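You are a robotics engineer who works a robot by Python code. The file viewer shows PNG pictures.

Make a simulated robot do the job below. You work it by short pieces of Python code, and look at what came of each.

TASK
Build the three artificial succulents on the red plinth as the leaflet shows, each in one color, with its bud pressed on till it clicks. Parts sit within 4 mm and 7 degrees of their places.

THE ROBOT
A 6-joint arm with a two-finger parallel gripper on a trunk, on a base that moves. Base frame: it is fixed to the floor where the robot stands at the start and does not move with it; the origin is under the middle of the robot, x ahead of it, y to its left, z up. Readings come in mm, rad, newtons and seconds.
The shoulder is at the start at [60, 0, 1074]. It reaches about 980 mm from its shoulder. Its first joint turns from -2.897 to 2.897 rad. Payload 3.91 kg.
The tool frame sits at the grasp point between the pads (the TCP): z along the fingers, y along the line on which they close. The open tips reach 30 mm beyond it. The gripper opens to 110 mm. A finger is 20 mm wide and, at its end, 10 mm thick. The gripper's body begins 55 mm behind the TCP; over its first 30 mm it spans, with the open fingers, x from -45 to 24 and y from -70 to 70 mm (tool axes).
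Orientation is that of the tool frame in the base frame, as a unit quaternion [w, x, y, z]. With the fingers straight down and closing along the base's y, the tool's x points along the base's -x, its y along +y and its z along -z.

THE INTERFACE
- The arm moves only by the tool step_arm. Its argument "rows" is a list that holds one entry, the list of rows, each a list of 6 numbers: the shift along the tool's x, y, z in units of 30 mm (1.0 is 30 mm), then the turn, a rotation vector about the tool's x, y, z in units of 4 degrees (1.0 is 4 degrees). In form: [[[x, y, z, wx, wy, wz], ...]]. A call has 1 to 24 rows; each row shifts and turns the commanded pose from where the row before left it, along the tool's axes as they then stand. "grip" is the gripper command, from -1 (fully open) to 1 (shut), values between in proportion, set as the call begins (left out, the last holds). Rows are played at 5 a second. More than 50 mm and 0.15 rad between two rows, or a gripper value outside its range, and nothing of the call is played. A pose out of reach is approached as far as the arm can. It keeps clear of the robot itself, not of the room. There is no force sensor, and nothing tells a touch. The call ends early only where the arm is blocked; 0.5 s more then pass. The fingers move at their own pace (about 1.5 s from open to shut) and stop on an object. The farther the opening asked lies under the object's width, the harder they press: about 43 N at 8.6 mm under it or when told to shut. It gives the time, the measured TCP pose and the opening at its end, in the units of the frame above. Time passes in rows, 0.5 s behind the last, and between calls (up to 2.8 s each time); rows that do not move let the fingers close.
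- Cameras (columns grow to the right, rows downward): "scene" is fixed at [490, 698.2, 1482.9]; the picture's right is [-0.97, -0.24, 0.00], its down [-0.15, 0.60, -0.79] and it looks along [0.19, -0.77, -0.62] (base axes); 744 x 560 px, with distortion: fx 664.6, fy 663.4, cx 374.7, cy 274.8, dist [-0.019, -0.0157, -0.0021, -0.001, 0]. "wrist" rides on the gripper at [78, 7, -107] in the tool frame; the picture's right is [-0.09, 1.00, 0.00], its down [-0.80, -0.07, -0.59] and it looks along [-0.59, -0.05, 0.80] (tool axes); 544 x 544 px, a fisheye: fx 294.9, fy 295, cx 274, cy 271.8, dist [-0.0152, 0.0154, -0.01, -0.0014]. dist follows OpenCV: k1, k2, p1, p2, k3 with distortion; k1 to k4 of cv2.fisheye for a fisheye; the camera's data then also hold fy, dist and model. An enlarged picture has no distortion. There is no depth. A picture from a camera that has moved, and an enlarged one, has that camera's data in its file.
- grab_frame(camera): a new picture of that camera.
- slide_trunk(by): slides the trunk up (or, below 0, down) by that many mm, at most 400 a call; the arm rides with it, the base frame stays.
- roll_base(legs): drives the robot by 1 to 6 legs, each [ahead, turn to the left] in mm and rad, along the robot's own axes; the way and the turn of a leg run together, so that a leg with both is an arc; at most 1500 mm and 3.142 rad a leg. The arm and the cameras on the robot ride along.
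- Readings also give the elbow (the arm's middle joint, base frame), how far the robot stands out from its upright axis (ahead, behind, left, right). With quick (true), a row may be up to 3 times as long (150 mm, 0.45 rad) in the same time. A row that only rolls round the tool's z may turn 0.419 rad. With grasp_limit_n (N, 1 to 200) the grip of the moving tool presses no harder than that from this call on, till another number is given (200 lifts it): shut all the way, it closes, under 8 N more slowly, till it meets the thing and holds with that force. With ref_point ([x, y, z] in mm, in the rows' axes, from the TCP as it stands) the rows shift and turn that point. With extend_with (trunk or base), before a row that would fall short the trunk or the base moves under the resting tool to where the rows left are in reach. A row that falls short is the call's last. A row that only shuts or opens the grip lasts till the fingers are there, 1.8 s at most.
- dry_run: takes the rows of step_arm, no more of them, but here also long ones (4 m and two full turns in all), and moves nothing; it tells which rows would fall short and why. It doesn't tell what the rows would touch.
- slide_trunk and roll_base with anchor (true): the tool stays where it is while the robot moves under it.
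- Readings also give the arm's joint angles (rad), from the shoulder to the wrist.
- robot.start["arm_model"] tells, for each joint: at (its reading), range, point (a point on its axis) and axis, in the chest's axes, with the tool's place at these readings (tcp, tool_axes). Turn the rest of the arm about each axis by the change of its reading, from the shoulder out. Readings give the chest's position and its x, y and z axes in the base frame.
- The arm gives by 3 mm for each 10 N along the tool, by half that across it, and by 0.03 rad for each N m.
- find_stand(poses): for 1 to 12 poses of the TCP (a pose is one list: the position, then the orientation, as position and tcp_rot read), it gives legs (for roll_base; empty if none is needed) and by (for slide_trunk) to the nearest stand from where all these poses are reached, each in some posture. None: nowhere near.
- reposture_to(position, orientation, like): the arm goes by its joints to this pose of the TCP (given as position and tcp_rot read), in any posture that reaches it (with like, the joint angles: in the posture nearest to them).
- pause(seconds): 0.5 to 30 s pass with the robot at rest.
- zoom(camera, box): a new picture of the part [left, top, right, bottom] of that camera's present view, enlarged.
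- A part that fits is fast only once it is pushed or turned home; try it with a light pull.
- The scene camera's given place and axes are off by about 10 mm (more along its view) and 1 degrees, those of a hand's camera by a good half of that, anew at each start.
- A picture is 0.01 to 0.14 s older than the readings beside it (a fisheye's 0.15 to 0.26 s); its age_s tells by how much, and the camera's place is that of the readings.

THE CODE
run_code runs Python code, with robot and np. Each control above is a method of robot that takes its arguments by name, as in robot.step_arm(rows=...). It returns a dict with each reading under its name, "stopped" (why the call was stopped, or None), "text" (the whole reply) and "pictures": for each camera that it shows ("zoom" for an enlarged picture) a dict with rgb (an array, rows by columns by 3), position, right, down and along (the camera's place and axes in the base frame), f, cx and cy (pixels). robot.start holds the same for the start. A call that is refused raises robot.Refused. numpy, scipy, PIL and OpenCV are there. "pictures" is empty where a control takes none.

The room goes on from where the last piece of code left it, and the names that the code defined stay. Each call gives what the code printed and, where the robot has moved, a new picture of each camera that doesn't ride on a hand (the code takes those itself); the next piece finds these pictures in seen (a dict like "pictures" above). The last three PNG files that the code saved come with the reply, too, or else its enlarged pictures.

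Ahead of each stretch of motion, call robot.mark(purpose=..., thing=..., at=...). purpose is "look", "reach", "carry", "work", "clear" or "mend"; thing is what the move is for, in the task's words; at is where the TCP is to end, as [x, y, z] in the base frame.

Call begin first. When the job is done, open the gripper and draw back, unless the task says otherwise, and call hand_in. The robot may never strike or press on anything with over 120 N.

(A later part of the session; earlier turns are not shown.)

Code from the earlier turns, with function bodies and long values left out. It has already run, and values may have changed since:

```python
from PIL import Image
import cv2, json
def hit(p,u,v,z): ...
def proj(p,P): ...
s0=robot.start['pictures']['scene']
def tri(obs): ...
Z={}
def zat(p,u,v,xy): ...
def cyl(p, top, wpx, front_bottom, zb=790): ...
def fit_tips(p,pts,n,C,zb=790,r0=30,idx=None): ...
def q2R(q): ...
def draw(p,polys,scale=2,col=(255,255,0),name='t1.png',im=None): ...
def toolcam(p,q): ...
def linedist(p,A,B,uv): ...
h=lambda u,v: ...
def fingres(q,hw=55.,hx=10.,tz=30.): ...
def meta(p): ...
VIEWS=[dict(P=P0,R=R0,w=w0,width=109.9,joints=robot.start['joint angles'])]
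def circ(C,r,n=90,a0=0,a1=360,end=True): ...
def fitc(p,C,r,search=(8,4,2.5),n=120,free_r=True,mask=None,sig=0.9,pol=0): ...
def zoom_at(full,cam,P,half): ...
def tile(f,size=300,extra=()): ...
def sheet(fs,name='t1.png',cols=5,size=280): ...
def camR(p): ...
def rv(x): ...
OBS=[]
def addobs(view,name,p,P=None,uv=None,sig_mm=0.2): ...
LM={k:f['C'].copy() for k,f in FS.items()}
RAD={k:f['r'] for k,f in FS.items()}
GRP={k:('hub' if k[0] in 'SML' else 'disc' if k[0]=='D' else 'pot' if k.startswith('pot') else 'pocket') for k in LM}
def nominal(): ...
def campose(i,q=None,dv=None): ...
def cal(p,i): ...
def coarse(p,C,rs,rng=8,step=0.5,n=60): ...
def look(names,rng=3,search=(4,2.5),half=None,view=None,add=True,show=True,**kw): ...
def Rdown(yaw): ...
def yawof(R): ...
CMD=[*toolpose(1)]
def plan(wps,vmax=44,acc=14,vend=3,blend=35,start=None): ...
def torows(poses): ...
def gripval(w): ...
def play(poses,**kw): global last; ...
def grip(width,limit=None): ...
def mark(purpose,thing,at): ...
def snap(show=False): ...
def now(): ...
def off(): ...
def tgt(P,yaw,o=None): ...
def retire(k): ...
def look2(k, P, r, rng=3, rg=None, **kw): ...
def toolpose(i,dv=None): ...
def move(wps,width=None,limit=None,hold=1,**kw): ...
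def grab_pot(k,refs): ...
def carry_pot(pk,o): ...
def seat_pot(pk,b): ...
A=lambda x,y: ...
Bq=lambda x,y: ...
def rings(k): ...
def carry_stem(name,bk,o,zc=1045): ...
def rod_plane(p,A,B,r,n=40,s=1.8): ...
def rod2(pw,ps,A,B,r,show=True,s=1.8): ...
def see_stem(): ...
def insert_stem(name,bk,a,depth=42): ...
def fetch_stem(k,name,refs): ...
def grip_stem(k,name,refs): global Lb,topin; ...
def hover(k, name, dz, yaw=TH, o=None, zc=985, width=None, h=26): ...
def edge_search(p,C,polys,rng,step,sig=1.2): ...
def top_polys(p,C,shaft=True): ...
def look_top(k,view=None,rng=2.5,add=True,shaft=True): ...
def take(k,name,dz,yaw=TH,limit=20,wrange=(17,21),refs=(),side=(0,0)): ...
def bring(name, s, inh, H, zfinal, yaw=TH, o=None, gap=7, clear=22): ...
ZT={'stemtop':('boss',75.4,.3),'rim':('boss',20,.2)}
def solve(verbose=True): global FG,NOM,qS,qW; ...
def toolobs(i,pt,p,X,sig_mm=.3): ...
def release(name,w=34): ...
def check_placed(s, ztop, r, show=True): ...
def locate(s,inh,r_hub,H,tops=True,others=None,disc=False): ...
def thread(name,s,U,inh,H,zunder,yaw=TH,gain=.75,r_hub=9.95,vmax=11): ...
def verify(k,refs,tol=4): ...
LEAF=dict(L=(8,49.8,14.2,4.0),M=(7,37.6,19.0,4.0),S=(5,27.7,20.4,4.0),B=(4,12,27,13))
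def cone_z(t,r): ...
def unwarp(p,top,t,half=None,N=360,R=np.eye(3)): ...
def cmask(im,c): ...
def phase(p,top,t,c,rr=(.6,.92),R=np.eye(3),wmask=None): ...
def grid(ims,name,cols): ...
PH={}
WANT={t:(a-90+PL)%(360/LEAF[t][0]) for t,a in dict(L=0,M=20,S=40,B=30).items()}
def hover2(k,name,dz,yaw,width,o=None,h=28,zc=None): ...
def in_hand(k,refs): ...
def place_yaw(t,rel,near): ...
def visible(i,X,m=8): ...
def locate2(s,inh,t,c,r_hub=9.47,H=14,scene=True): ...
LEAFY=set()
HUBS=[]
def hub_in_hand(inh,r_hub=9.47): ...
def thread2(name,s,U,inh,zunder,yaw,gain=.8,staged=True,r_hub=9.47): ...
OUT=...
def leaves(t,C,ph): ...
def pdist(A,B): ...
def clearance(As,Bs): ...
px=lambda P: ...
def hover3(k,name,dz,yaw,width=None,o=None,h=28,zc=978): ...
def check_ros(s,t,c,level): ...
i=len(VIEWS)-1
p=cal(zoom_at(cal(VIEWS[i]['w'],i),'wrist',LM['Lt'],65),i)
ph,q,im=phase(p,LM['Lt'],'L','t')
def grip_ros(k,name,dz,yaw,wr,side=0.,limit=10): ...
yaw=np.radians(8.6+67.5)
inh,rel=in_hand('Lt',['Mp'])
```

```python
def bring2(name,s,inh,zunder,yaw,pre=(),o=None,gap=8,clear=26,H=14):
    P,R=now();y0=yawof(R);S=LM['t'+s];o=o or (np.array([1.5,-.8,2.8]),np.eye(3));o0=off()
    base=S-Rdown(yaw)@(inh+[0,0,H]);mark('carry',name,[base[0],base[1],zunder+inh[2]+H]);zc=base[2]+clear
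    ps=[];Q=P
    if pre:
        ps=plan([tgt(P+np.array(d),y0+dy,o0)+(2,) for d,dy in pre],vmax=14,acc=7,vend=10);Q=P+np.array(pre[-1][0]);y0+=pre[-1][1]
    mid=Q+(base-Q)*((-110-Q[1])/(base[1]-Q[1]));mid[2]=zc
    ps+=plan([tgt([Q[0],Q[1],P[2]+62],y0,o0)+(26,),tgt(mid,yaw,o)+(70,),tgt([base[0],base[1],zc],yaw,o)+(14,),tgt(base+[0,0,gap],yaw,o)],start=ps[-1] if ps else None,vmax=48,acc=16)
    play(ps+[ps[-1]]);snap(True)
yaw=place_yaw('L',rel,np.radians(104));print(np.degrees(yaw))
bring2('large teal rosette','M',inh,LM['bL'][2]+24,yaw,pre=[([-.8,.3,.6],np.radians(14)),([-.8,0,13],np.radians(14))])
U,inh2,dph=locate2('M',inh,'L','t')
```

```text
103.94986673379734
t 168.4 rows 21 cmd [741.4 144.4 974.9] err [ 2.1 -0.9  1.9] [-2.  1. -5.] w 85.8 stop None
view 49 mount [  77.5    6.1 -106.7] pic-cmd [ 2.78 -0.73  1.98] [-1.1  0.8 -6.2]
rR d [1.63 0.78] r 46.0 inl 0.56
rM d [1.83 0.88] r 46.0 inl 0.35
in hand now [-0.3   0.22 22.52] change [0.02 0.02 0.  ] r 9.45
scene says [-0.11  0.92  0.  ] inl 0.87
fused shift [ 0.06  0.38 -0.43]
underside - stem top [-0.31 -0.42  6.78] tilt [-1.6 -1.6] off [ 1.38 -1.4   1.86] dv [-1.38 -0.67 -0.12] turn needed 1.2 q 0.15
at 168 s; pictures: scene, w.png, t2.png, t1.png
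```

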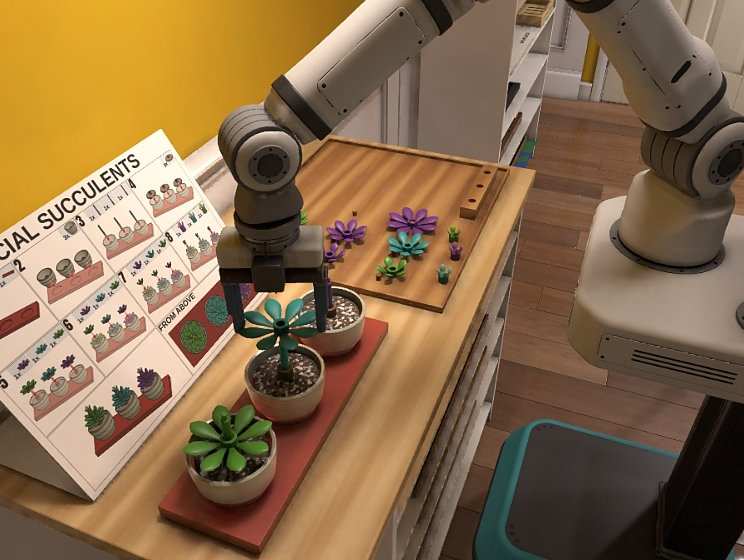

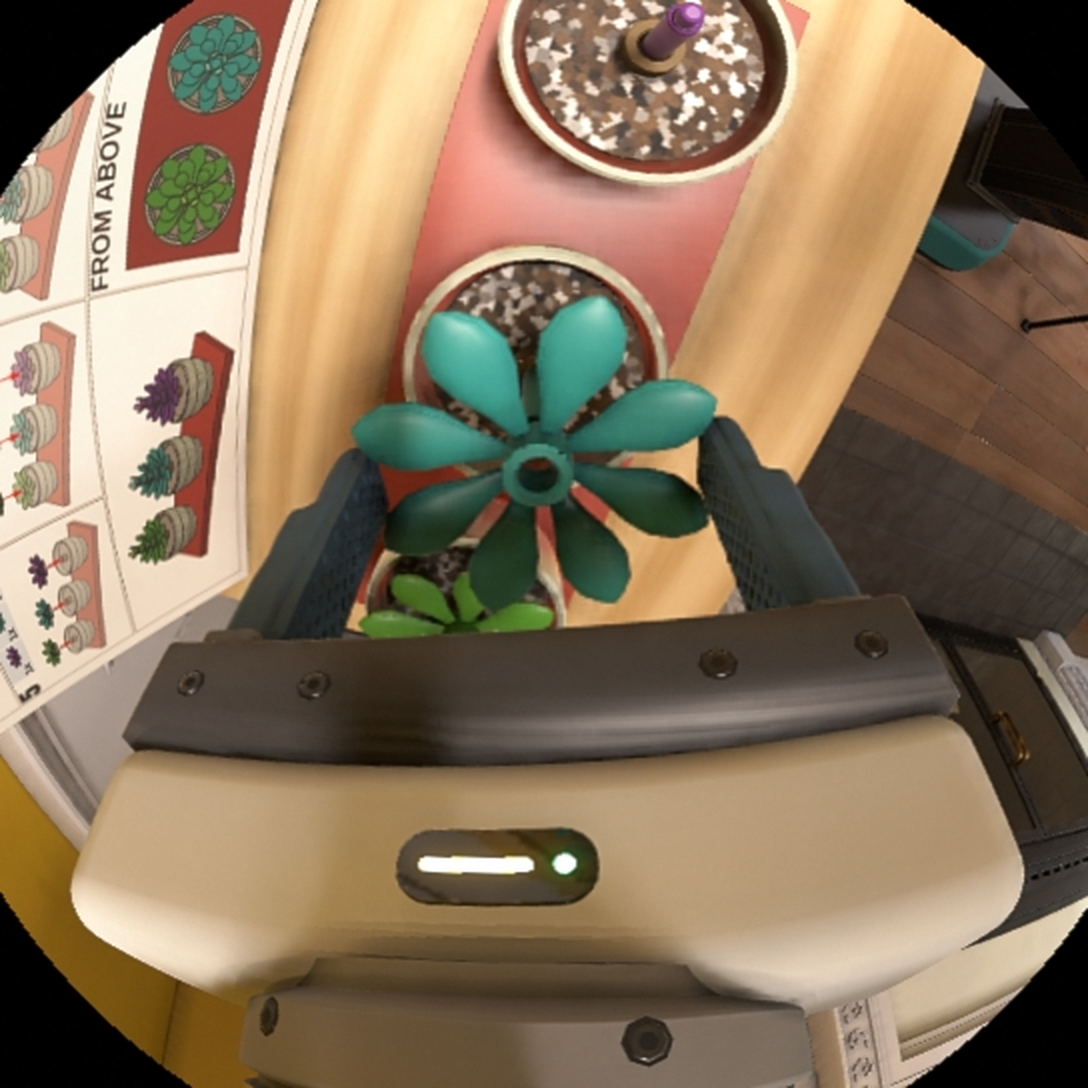

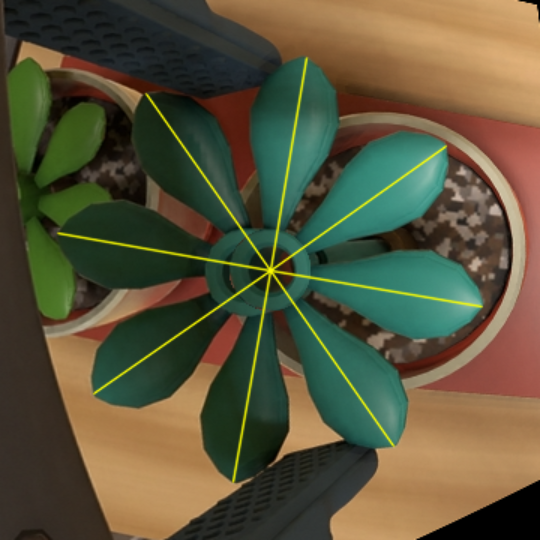

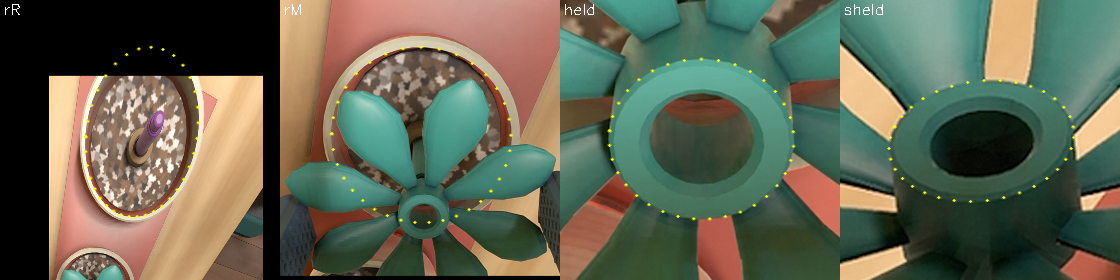

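```python
yaw=yawof(now()[1])+np.radians(0.6)
thread2('large teal rosette','M',U,inh2,LM['bL'][2]+24-.7,yaw)
```

```text
t 169.6 rows 4 cmd [741.6 144.8 954.1] err [ 0.9 -1.5  2.3] [-6.  2. -3.] w 85.8 stop None
view 50 mount [  76.7    6.4 -107.8] pic-cmd [ 1.08 -0.86  2.94] [-4.6  3.7 -2. ]
slip at shoulder [-0.02  0.   -0.  ] off [ 1.08 -0.86  2.94]
t 171.1 rows 7 cmd [741.6 144.8 916. ] err [ 0.1 -0.4  2.1] [-6.  2. -3.] w 85.8 stop None
view 51 mount [  77.3    6.2 -107.9] pic-cmd [ 0.58 -0.01  2.8 ] [-4.7  2.7 -3.4]
slip [-0.04  0.   -0.  ] tool - target [-0.8   1.4   0.94] off [ 0.58 -0.01  2.8 ]
at 171 s; pictures: scene, t1.png
```

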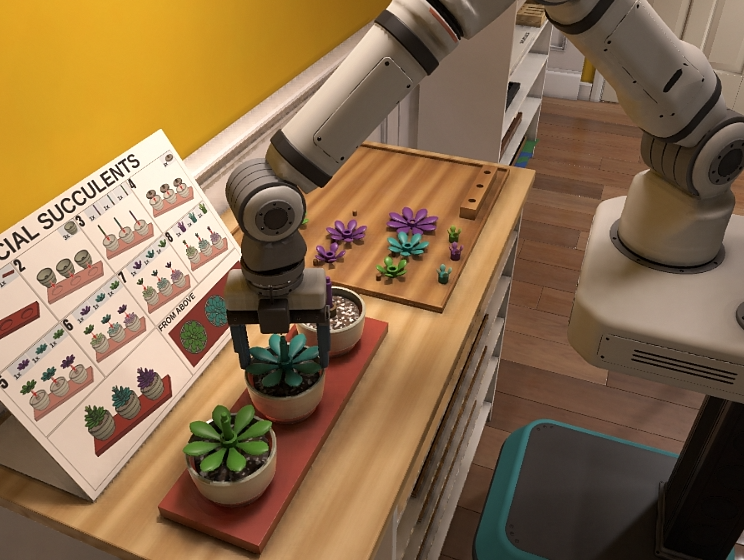

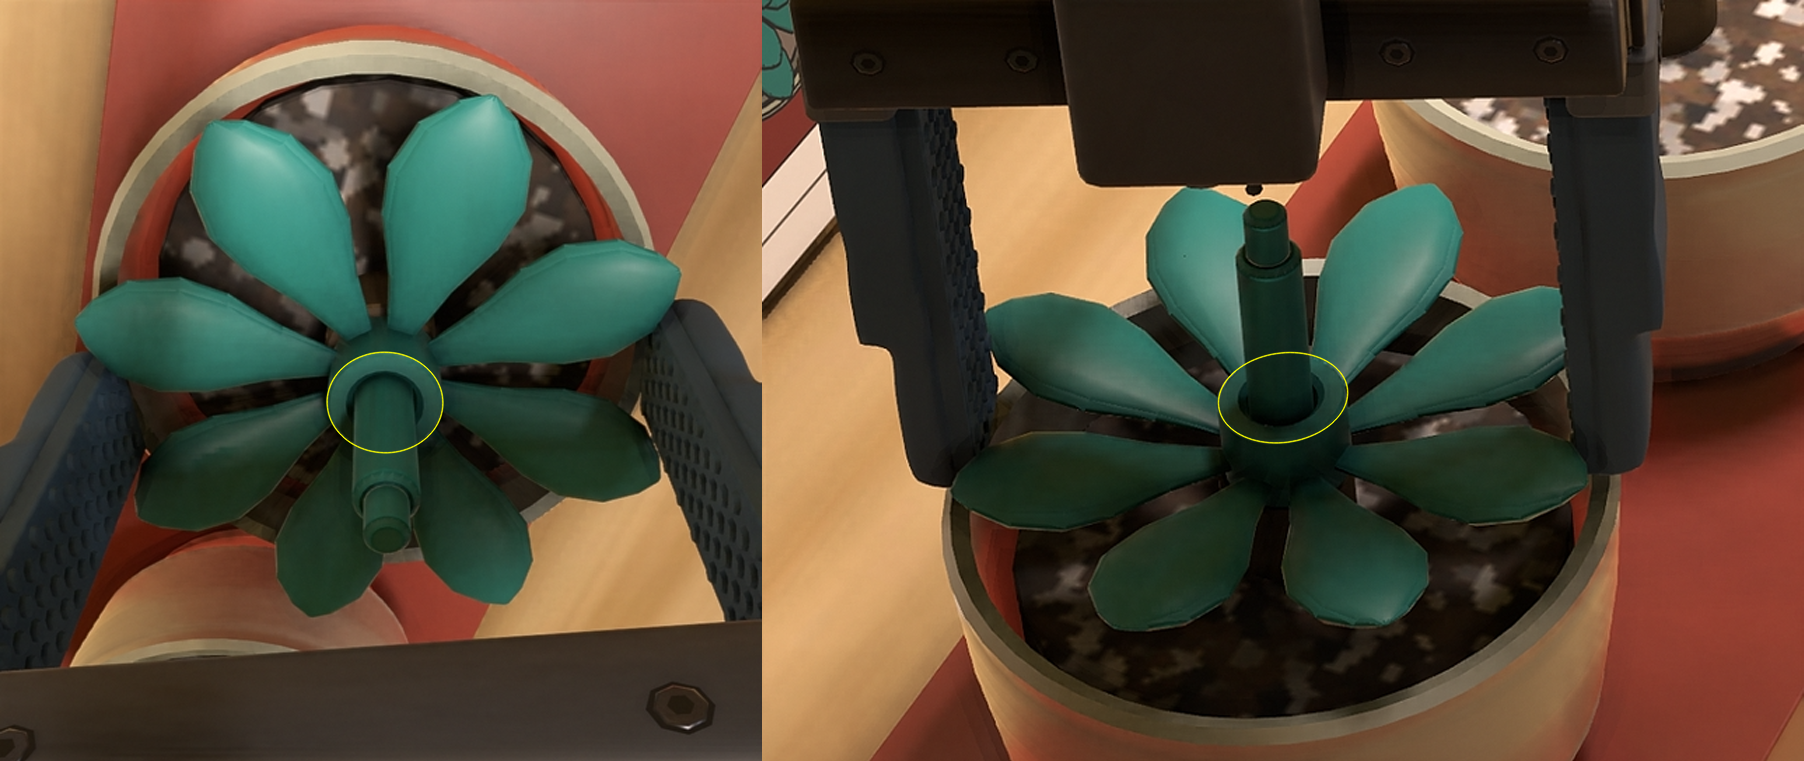

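```python
zf=LM['Lp'][2]-14
for k,uv in dict(Bg=(532,241),Bp=(544,344),Bt=(471,478)).items():
    LM[k]=hit(cal(Z['c'],'s'),*uv,zf+14.7);print(k,LM[k].round(1))
print('rack corner',hit(cal(Z['e'],'s'),386,550,zf))
assert np.linalg.norm(LM['Bg'][:2]-[604,-318.6])>17
release('large teal rosette',w=96)
yaw=np.radians(PH['Lp']+67.5)
hover3('Lp','large purple rosette',22,yaw,o=(np.array([1,-1,2.]),np.eye(3)))
verify('Lp',['Mt','Mp'])
i=len(VIEWS)-1;p=cal(zoom_at(cal(VIEWS[i]['w'],i),'wrist',LM['Lp'],65),i)
ph,q,im=phase(p,LM['Lp'],'L','p');print(ph,q);Image.fromarray(cv2.resize(im,None,fx=2,fy=2)).save('t1.png')
check_ros('M','L','t',1)
F=look(['Mg','St'],view='s',rng=4,add=False,show=False)
```

```text
Bg [ 586.4 -294.5  819.3]
Bp [ 575.9 -242.4  819.3]
Bt [ 586.9 -174.5  819.3]
rack corner [ 585.65418591 -377.62283892  804.550615  ]
t 171.7 rows 1 cmd [741.6 144.8 916. ] err [ 0.3 -0.3  1.8] [-6.  2. -3.] w 95.8 stop None
t 175.4 rows 18 cmd [ 665.6 -323.8  866.6] err [ 1.3 -0.4  1.5] [ 1. -1.  1.] w 95.8 stop None
view 52 mount [  76.7    7.4 -106.7] pic-cmd [1.3  0.04 1.69] [ 2.4 -2.5  1.3]
Lp d [ 0.29 -0.53] r 9.4 inl 0.82
Mt d [ 0.29 -1.43] r 9.31 inl 0.63
Mp d [-0.12  3.76] r 9.96 inl 0.17
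rel [ 1.32  0.19 50.64] off [1.07 0.16 2.45]
25.360940160130713 0.26803356737739514
tM s d [-0.75  0.1 ] score 1.66
placed M L top z 895.2 expected 895.5 off axis [-0.7  0. ] stem lean [-1.79 -1.69] angle err 0.1 q 0.26
Mg d [ 0.3  -0.47] r 9.49 inl 0.97
St d [ 0.49 -0.44] r 9.46 inl 1.0
at 175 s; pictures: scene, w.png, t1.png, t3.png
```

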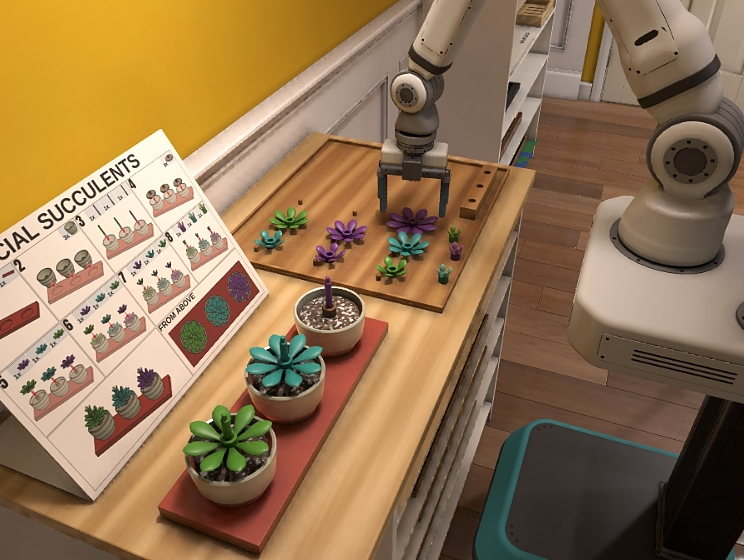

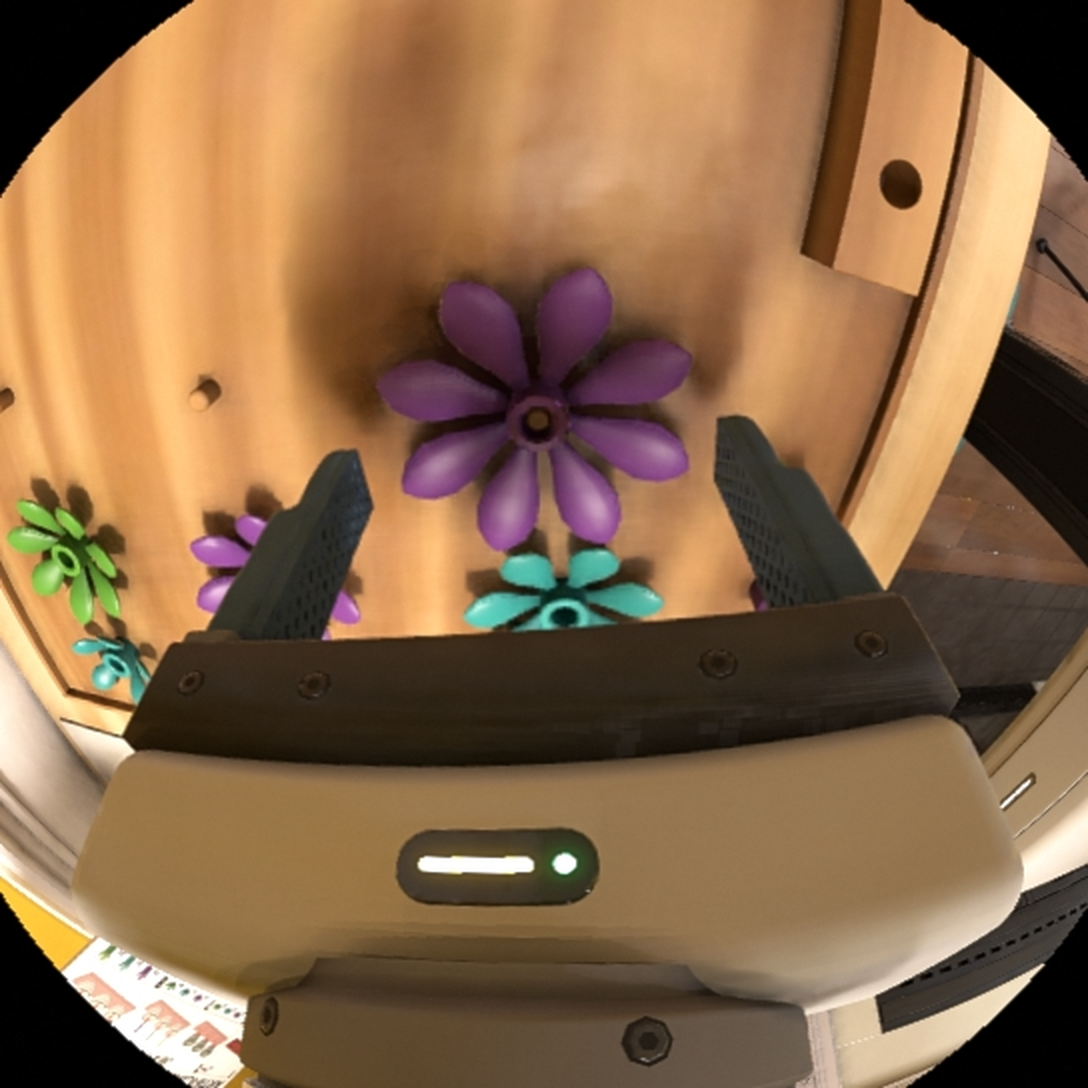

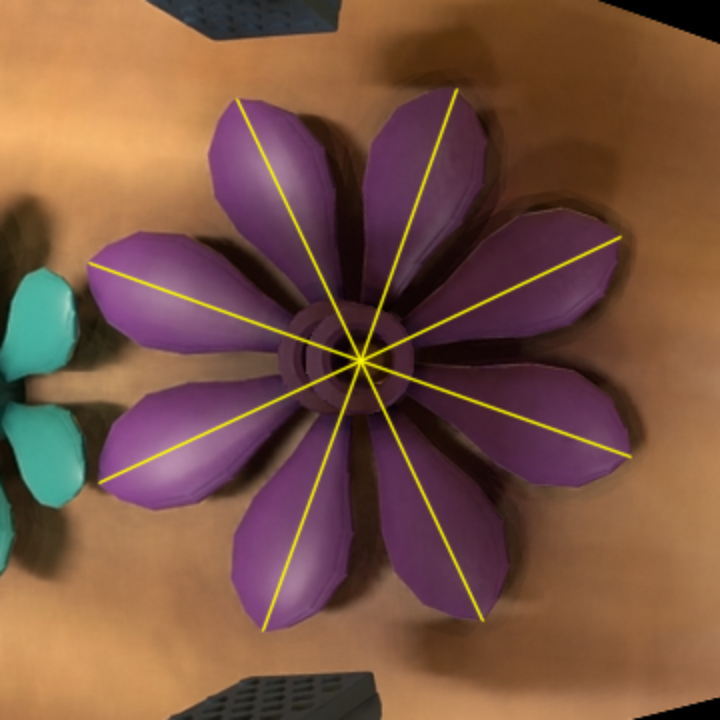

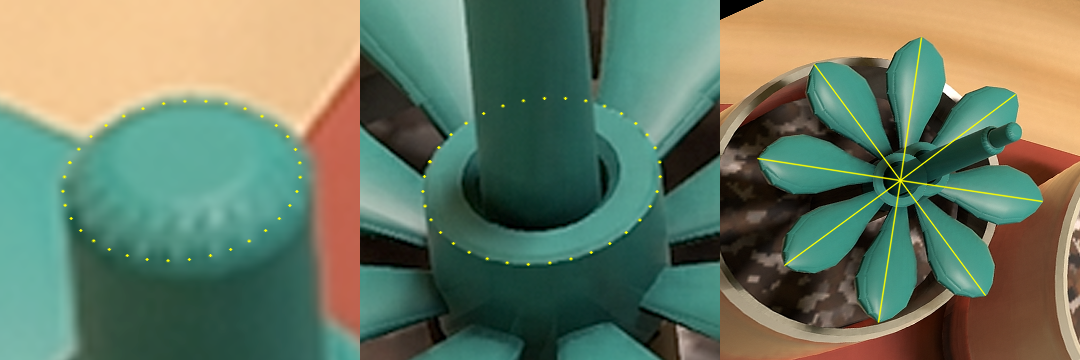

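```python
yaw=np.radians(25.5+67.5)
grip_ros('Lp','large purple rosette',22,yaw,(83,90))
inh,rel=in_hand('Lp',['Mg'])
P,R=now();mv=(P+R@inh-LM['Lp'])[:2];print(mv)
sh=np.array([0,-1.0])-mv
yaw=place_yaw('L',rel,np.radians(104));print(np.degrees(yaw))
bring2('large purple rosette','R',inh,LM['bL'][2]+24,yaw,pre=[([sh[0],sh[1],2],0),([sh[0],sh[1]-.3,11],0),([sh[0],sh[1]-4,20],0)])
U,inh2,dph=locate2('R',inh,'L','p')
```

```text
t 176.7 rows 5 cmd [ 665.6 -324.6  837.9] err [ 1.  -1.   1.1] [ 2.  5. -3.] w 95.8 stop None
t 177.9 rows 1 cmd [ 665.6 -324.6  837.9] err [ 1.4 -1.   1.6] [ 2.  5. -3.] w 85.8 stop None
view 53 mount [  76.6    7.2 -105. ] pic-cmd [ 1.4  -0.45  0.82] [ 2.2  5.1 -3.2]
Mg d [ 0.4  -1.14] r 9.49 inl 0.95
Lp d [-0.43  0.75] r 9.47 inl 0.86
Lp d [-0.21  0.3 ] r 9.48 inl 0.78
in hand [-0.47  0.19 20.62] moved [-0.43  0.75  0.  ] scene-wrist [ 0.22 -0.46  0.  ]
phase 24.5 q 0.24
[-0.42927852  0.75486734]
104.71563414928855
t 181.4 rows 16 cmd [721.6  18.2 972.5] err [-2.2 -1.6  1. ] [ 4.  2. -3.] w 85.7 stop None
view 54 mount [  77.7    4.2 -106.7] pic-cmd [-0.56 -1.3   1.08] [ 4.5  0.5 -3.4]
rR d [-0.44  0.62] r 46.0 inl 0.34
in hand now [-0.48  0.19 20.62] change [-0.01  0.    0.  ] r 9.49
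scene says [ 0.18 -0.48  0.  ] inl 0.81
fused shift [ 0.06 -0.16  0.22]
underside - stem top [-1.67 -0.88  6.22] tilt [-0.3  4.3] off [-0.31 -1.59  0.96] dv [ 0.28 -0.29 -0.12] turn needed -1.1 q 0.2
at 181 s; pictures: scene, w.png, t2.png, t1.png
```

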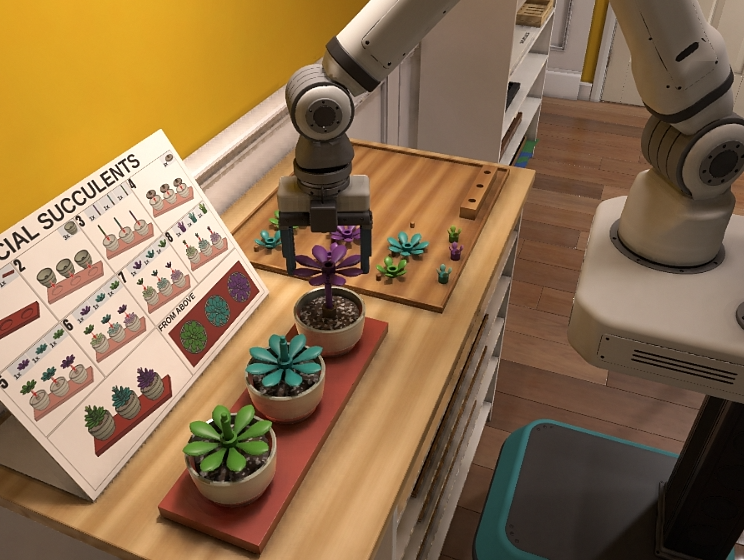

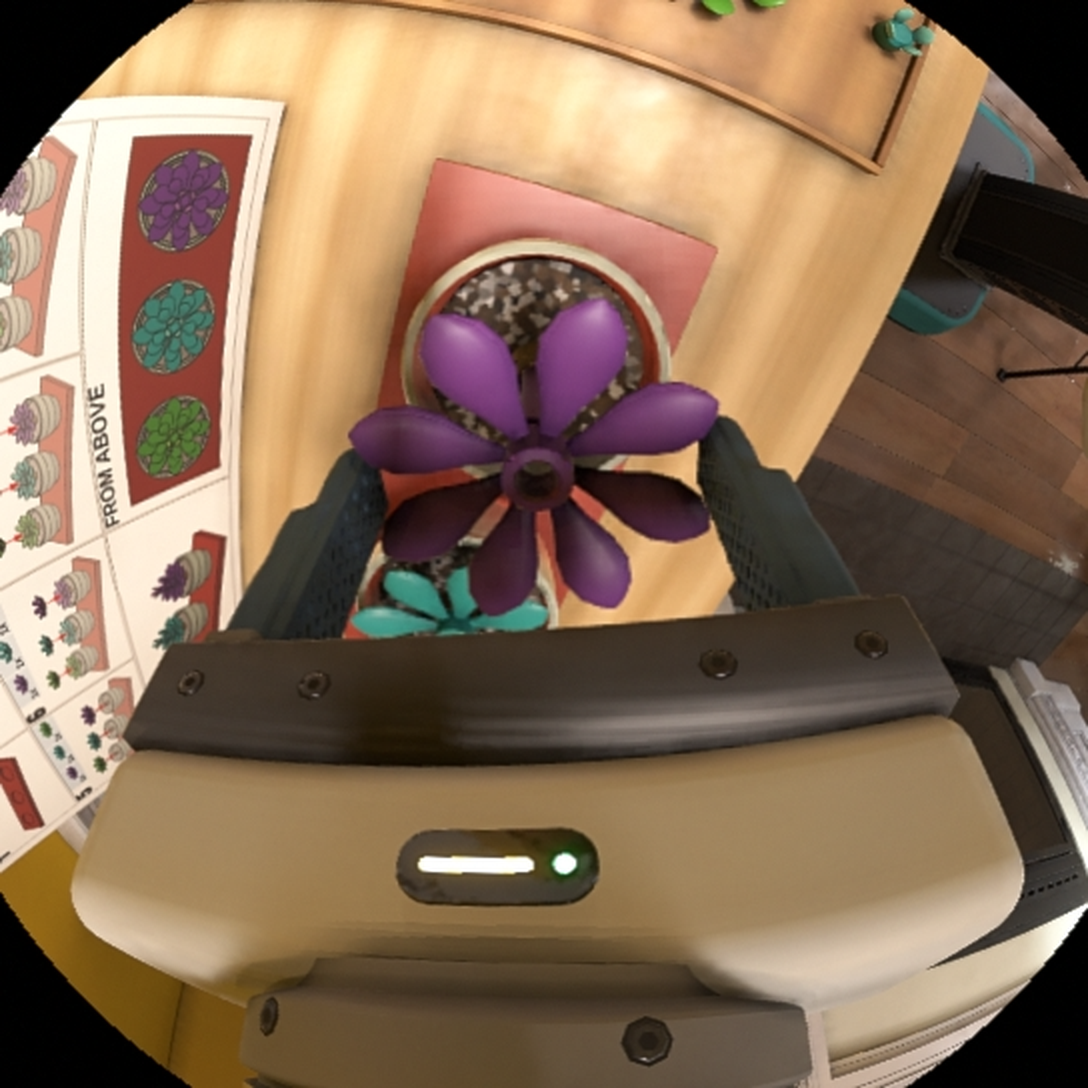

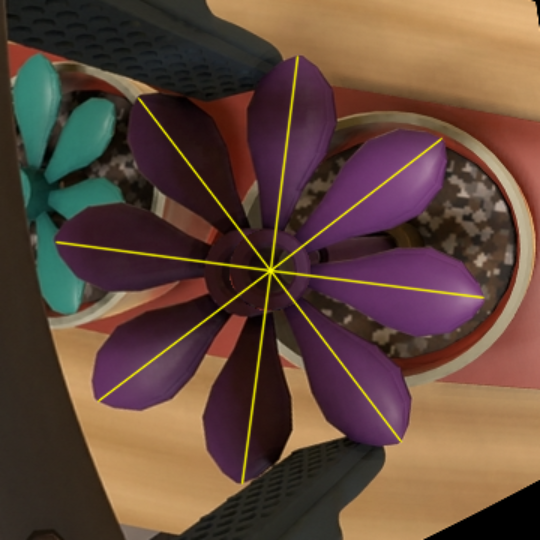

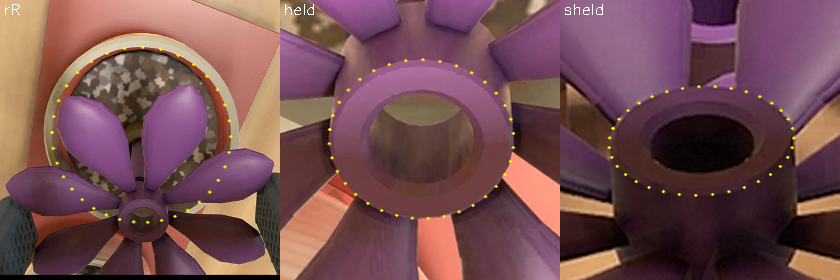

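```python
yaw=yawof(now()[1])+np.radians(-0.9)
thread2('large purple rosette','R',U,inh2,LM['bL'][2]+24-.7,yaw,gain=.75)
```

```text
t 182.6 rows 4 cmd [722.8  18.9 952.3] err [1.1 0.  2.3] [ 3. -1. -0.] w 85.7 stop None
view 55 mount [  76.9    6.6 -105.8] pic-cmd [1.27 0.38 1.9 ] [ 2.5 -0.3 -0.7]
slip at shoulder [ 0.   -0.01  0.  ] off [1.27 0.38 1.9 ]
t 184.1 rows 7 cmd [722.8  18.9 914.2] err [ 2.2 -2.2  2. ] [ 3. -1. -0.] w 85.7 stop None
view 56 mount [  76.4    7.4 -106.4] pic-cmd [ 1.94 -1.68  1.9 ] [ 2.1 -0.2 -1.3]
slip [-0.01  0.01 -0.  ] tool - target [ 2.25 -0.09  0.95] off [ 1.94 -1.68  1.9 ]
at 184 s; pictures: scene, t1.png
```

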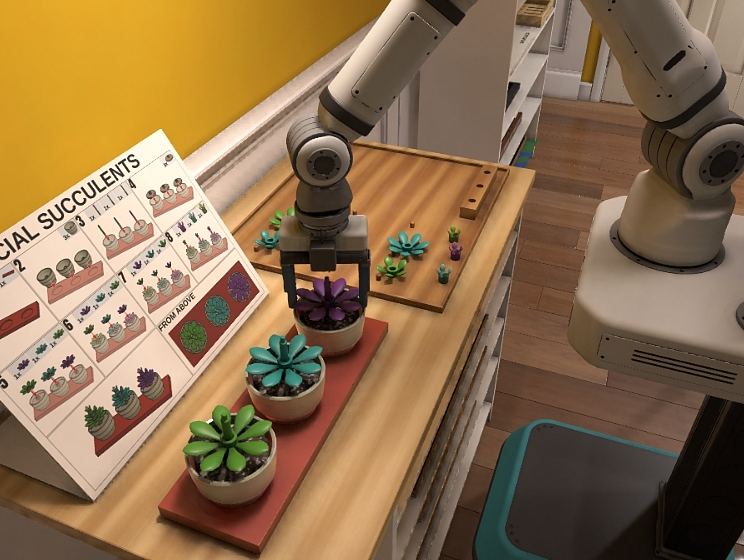

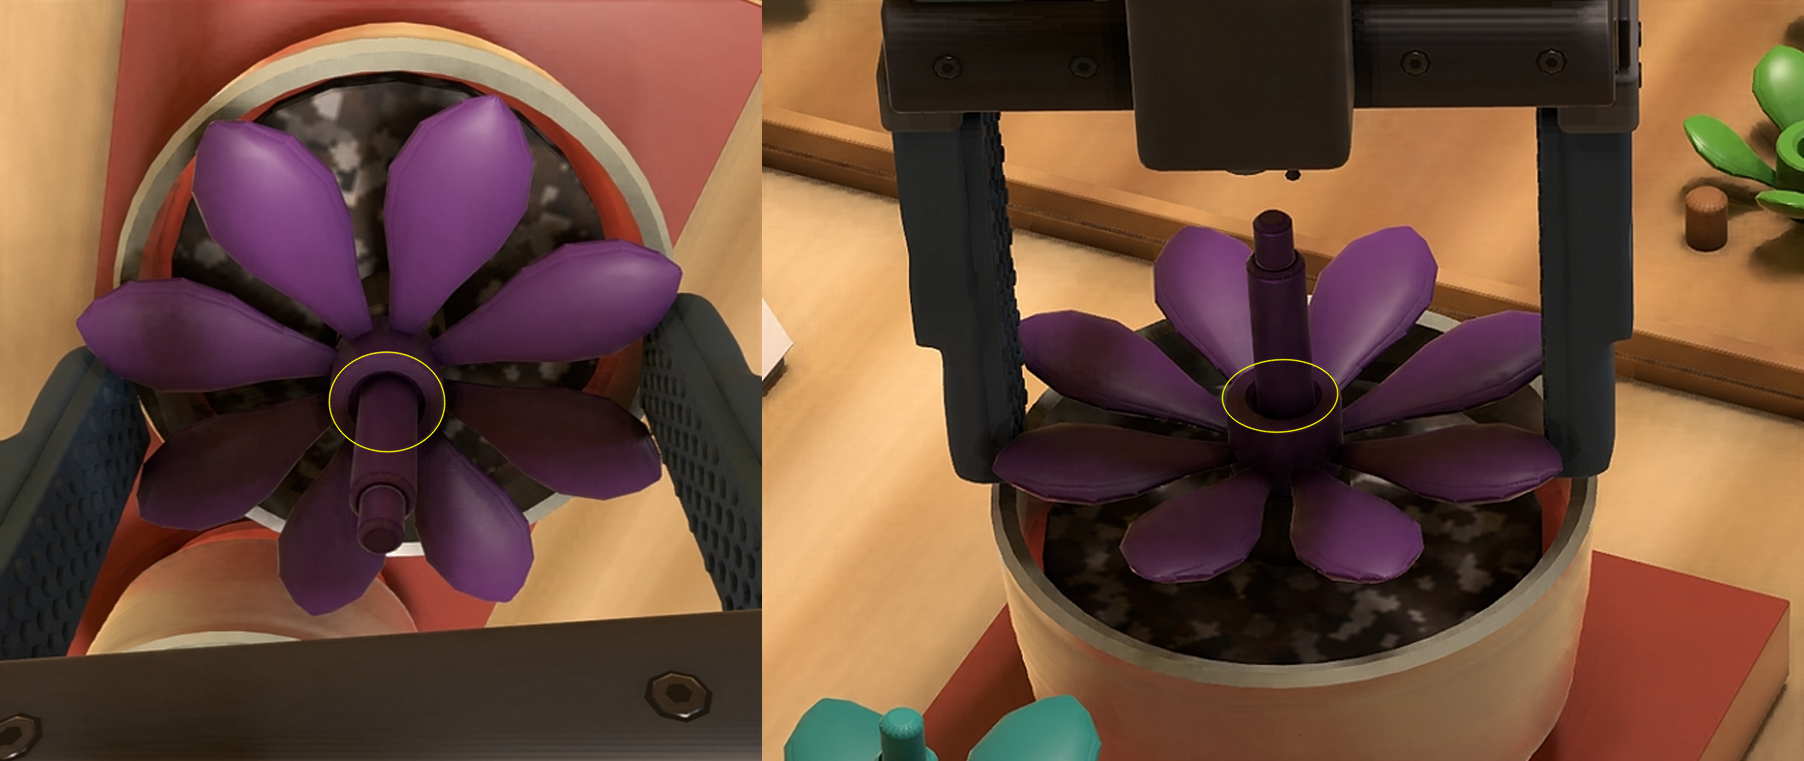

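```python
release('large purple rosette',w=96)
def hover4(k,name,dz,yaw,side,width=None,o=None,h=30,zc=978):
    G=LM[k]+[0,0,dz]+Rdown(yaw)@[0,side,0];o=o or (np.array([1.2,-.8,2.]),np.eye(3));mark('reach',name,G)
    y0=yawof(CMD[1]);P=CMD[0].copy();ym=min(-50,P[1]-75);fr=(P[1]-ym)/(P[1]-G[1])
    move([([P[0],P[1],zc],y0,16),([P[0]+(G[0]-P[0])*fr*.8,ym,zc],y0+(yaw-y0)*fr,50),tgt(G+[0,0,h+40],yaw,o)+(32,),tgt(G+[0,0,h],yaw,o)],width=width)
    snap(True)
def top_phase(k,name='t1.png'):
    i=len(VIEWS)-1;p=cal(zoom_at(cal(VIEWS[i]['w'],i),'wrist',LM[k],LEAF[k[0]][1]*1.3),i)
    ph,q,im=phase(p,LM[k],k[0],k[1]);print('phase',round(ph,1),round(q,2));Image.fromarray(cv2.resize(im,None,fx=2,fy=2)).save(name);return ph
yaw=np.radians(PH['Mg']+3*360/7-90);print(np.degrees(yaw))
hover4('Mg','medium green rosette',24,yaw,2.0)
verify('Mg',['Mp','Mt','Sp']);top_phase('Mg')
check_ros('R','L','p',1)
```

```text
t 184.7 rows 1 cmd [722.8  18.9 914.2] err [ 2.4 -2.1  2.1] [ 3. -1. -0.] w 96.1 stop None
88.58571428571429
t 188.0 rows 15 cmd [ 885.1 -277.5  870.2] err [ 2.6 -0.8  0.8] [-1. -1.  2.] w 96.1 stop None
view 57 mount [  77.4    6.9 -107.8] pic-cmd [ 2.76 -0.72  1.38] [-1.5 -0.4  0.5]
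Mg d [1.64 0.36] r 9.47 inl 0.86
Mp d [1.13 0.45] r 9.48 inl 0.98
Mt d [0.91 0.54] r 9.43 inl 0.93
Sp d [ 1.34 -3.86] r 9.5 inl 0.12
rel [-0.24 -1.9  53.09] off [ 1.46 -0.89  0.98]
phase 24.4 0.28
tR s d [1.2 0. ] score 1.55
placed R L top z 895.0 expected 895.3 off axis [0.4 0.6] stem lean [1.24 0.15] angle err -0.8 q 0.24
at 188 s; pictures: scene, w.png, t1.png, t3.png
```

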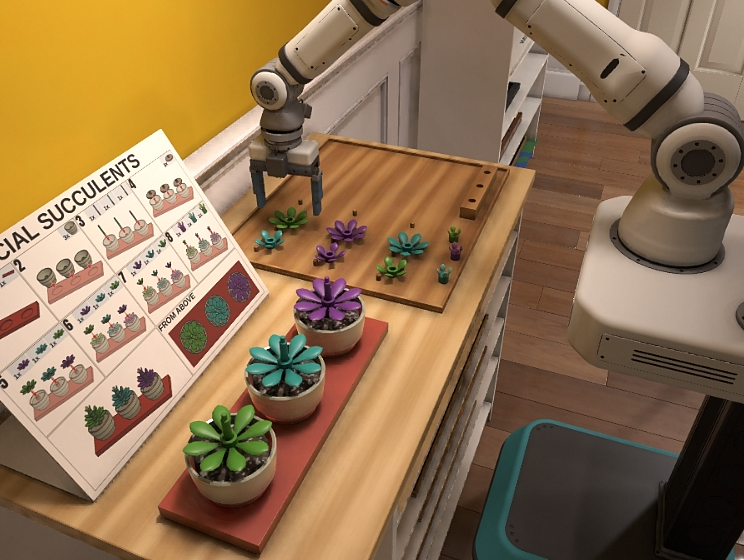

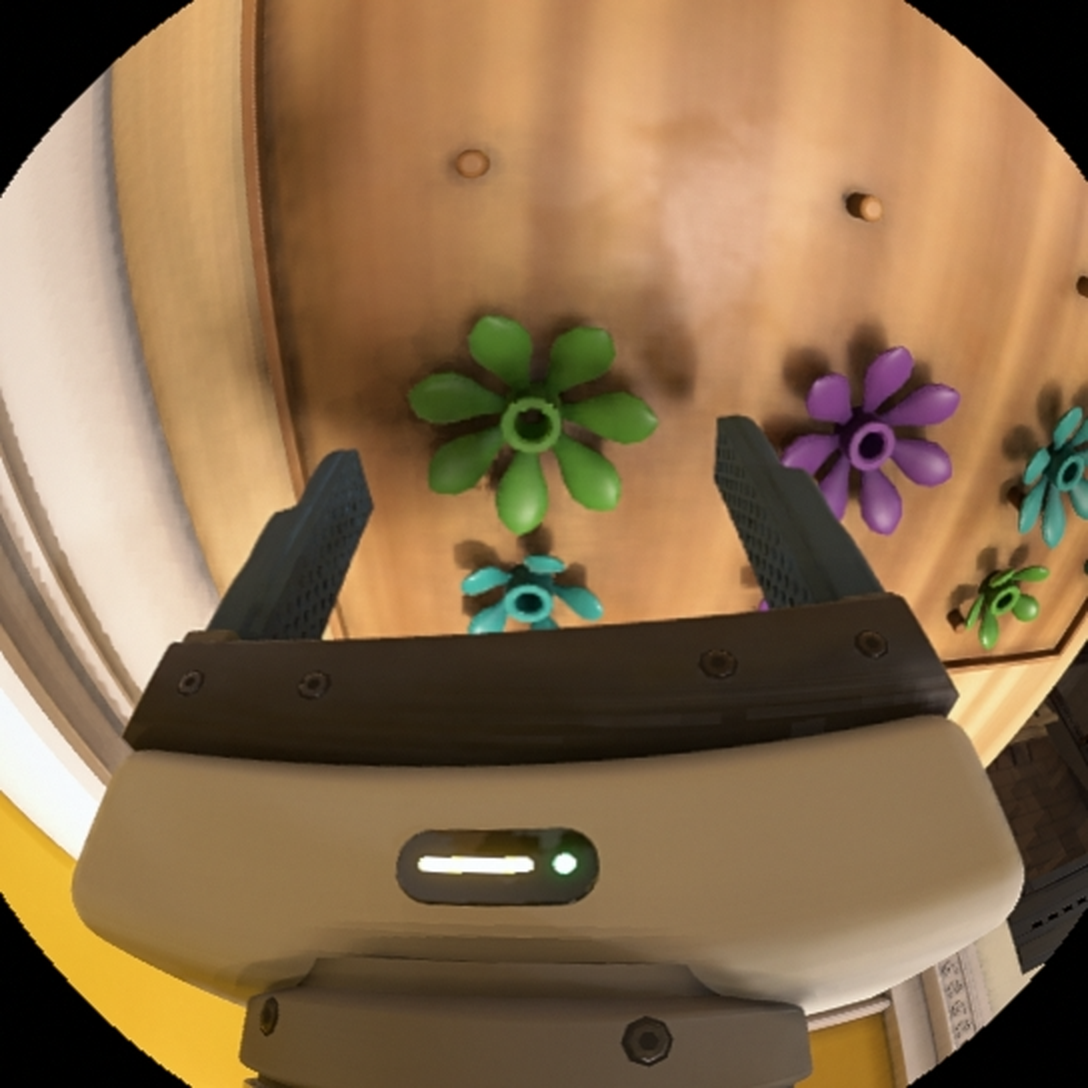

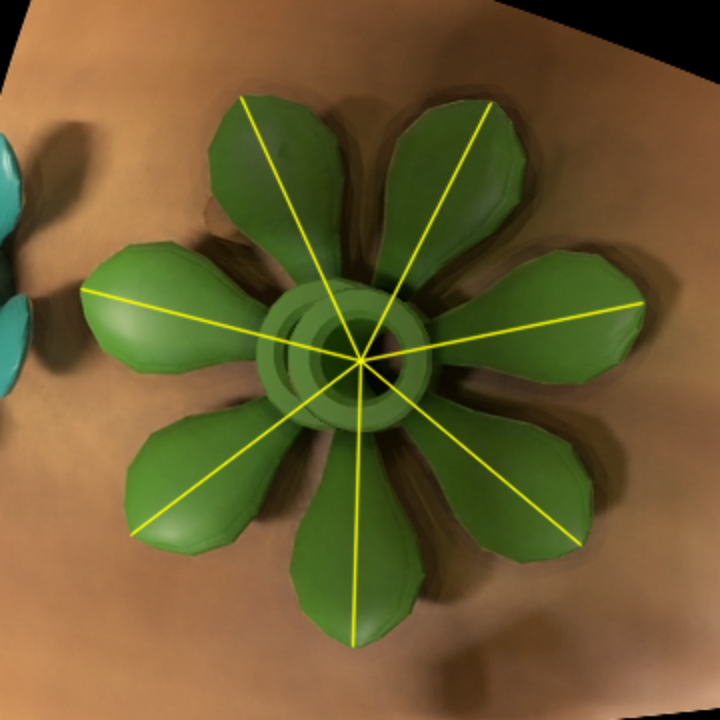

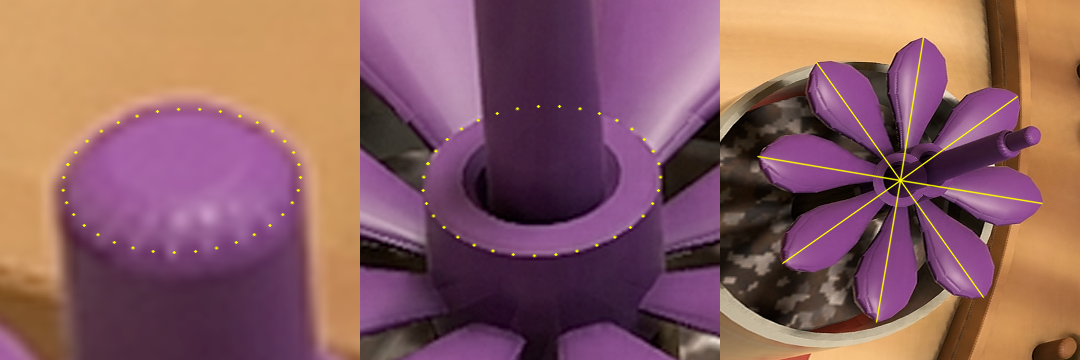

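```python
def top_polys(p,C,shaft=True,r=3.1,f=1.3):
    d=C-p['position'];az=np.arctan2(d[1],d[0]);n=np.array([-d[1],d[0],0]);n/=np.linalg.norm(n);el=np.arcsin(-d[2]/np.linalg.norm(d))
    ln=lambda r,z0,z1:[(sg*r*n+np.linspace(z0,z1,15)[:,None]*np.array([0,0,1.]),.7) for sg in(1,-1)]
    ph=np.radians(np.linspace(-88,88,30));ps=np.arctan(np.cos(ph)/np.tan(el));rr=r-f+f*np.cos(ps)
    sil=np.c_[rr*np.cos(az+ph),rr*np.sin(az+ph),-f+f*np.sin(ps)];a=np.degrees(az)
    P=[(sil,1.5),(circ([0,0,0],r-f,40),.3)]+ln(r,-1.6,-5)
    if shaft:P+=ln(4.55,-11,-17)
    return P
def look_top(k,view=None,rng=2.5,add=True,shaft=True):
    i=len(VIEWS)-1 if view is None else view;full=s0 if i=='s' else VIEWS[i]['w']
    p=cal(zoom_at(cal(full,i),'scene' if i=='s' else 'wrist',LM[k]-[0,0,4],14),i)
    po=top_polys(p,LM[k],shaft);C,_=edge_search(p,LM[k],po,rng,.2);C,sc=edge_search(p,C,po,.3,.05)
    print(k,i,'d',(C-LM[k])[:2].round(2),'score',round(sc,2))
    if add:addobs(i,k,p,C)
    return dict(C=C-[0,0,1.05],r=3.0,p=p,polys=[q+C for q,_ in po])
_tile=tile
def tile(f,size=300,extra=()):
    if 'polys' not in f: return _tile(f,size,extra)
    p=f['p'];c=proj(p,f['C'])[0];hs=np.abs(proj(p,circ(f['C'],f['r']))-c).max()*2;s=size/(2*hs)
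    M=np.array([[s,0,size/2-s*c[0]],[0,s,size/2-s*c[1]]]);im=np.ascontiguousarray((255*(cv2.warpAffine(p['rgb'],M,(size,size),flags=cv2.INTER_CUBIC)/255.)**.8).astype(np.uint8))
    for P in f['polys']:
        for x in proj(p,P[::2])@M[:,:2].T+M[:,2]: cv2.circle(im,tuple(np.round(x*16).astype(int)),14,(255,255,0),-1,cv2.LINE_AA,4)
    return im
F={}
for s in 'LMR':
    retire('t'+s);F[s]=look_top('t'+s,'s')
solve(False);sheet(F,name='t3.png',size=400)
print([(LM['t'+s]-LM['p'+s])[:2].round(1) for s in 'LMR'])
def grip_ros(k,name,dz,yaw,wr,side=0.,limit=10,width=None):
    P,R=now();G=LM[k]+[0,0,dz]+Rdown(yaw)@[0,side,0];mark('reach',name,G)
    o=off();o=(o[0]-0.25*np.r_[(P-G)[:2],0]+[0,0,.5],o[1])
    move([tgt(G+[0,0,(P[2]-G[2])*.7],yaw,o)+(3,),tgt(G,yaw,o)],vmax=12,acc=6,vend=2,hold=0,width=width)
    r=grip(0,limit=limit);snap(True)
    if not wr[0]<r['width']<wr[1]: raise RuntimeError('grip width')
yaw=np.radians(24.4+3*360/7-90)
grip_ros('Mg','medium green rosette',24,yaw,(67,75),side=2.0,width=84)
inh,rel=in_hand('Mg',['Mp','Mt'])
```

```text
tL s d [-0.25  0.3 ] score 1.16
tM s d [0.1 0.2] score 1.59
tR s d [-0.15  0.35] score 1.44
[array([ 0.3, -1. ]), array([-0.1, -2.1]), array([ 0.8, -0.4])]
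t 189.3 rows 5 cmd [ 885.1 -277.4  840.7] err [ 0.4 -2.1  2. ] [-3.  1.  1.] w 83.5 stop None
t 190.9 rows 1 cmd [ 885.1 -277.4  840.7] err [ 0.9 -2.4  1.8] [-4.  2.  1.] w 70.3 stop None
view 58 mount [  77.1    6.9 -105.8] pic-cmd [ 1.14 -2.09  1.51] [-3.1  3.   0.1]
Mp d [0.11 0.18] r 9.48 inl 0.98
Mt d [2.66 4.06] r 8.11 inl 0.09
Mg d [-0.21  0.2 ] r 9.53 inl 0.88
Mg d [ 0.12 -0.74] r 9.51 inl 0.87
in hand [-1.63 -2.25 24.  ] moved [-0.21  0.2   0.  ] scene-wrist [ 0.33 -0.94  0.  ]
phase 24.4 q 0.27
at 191 s; pictures: scene, t3.png, w.png, t1.png
```

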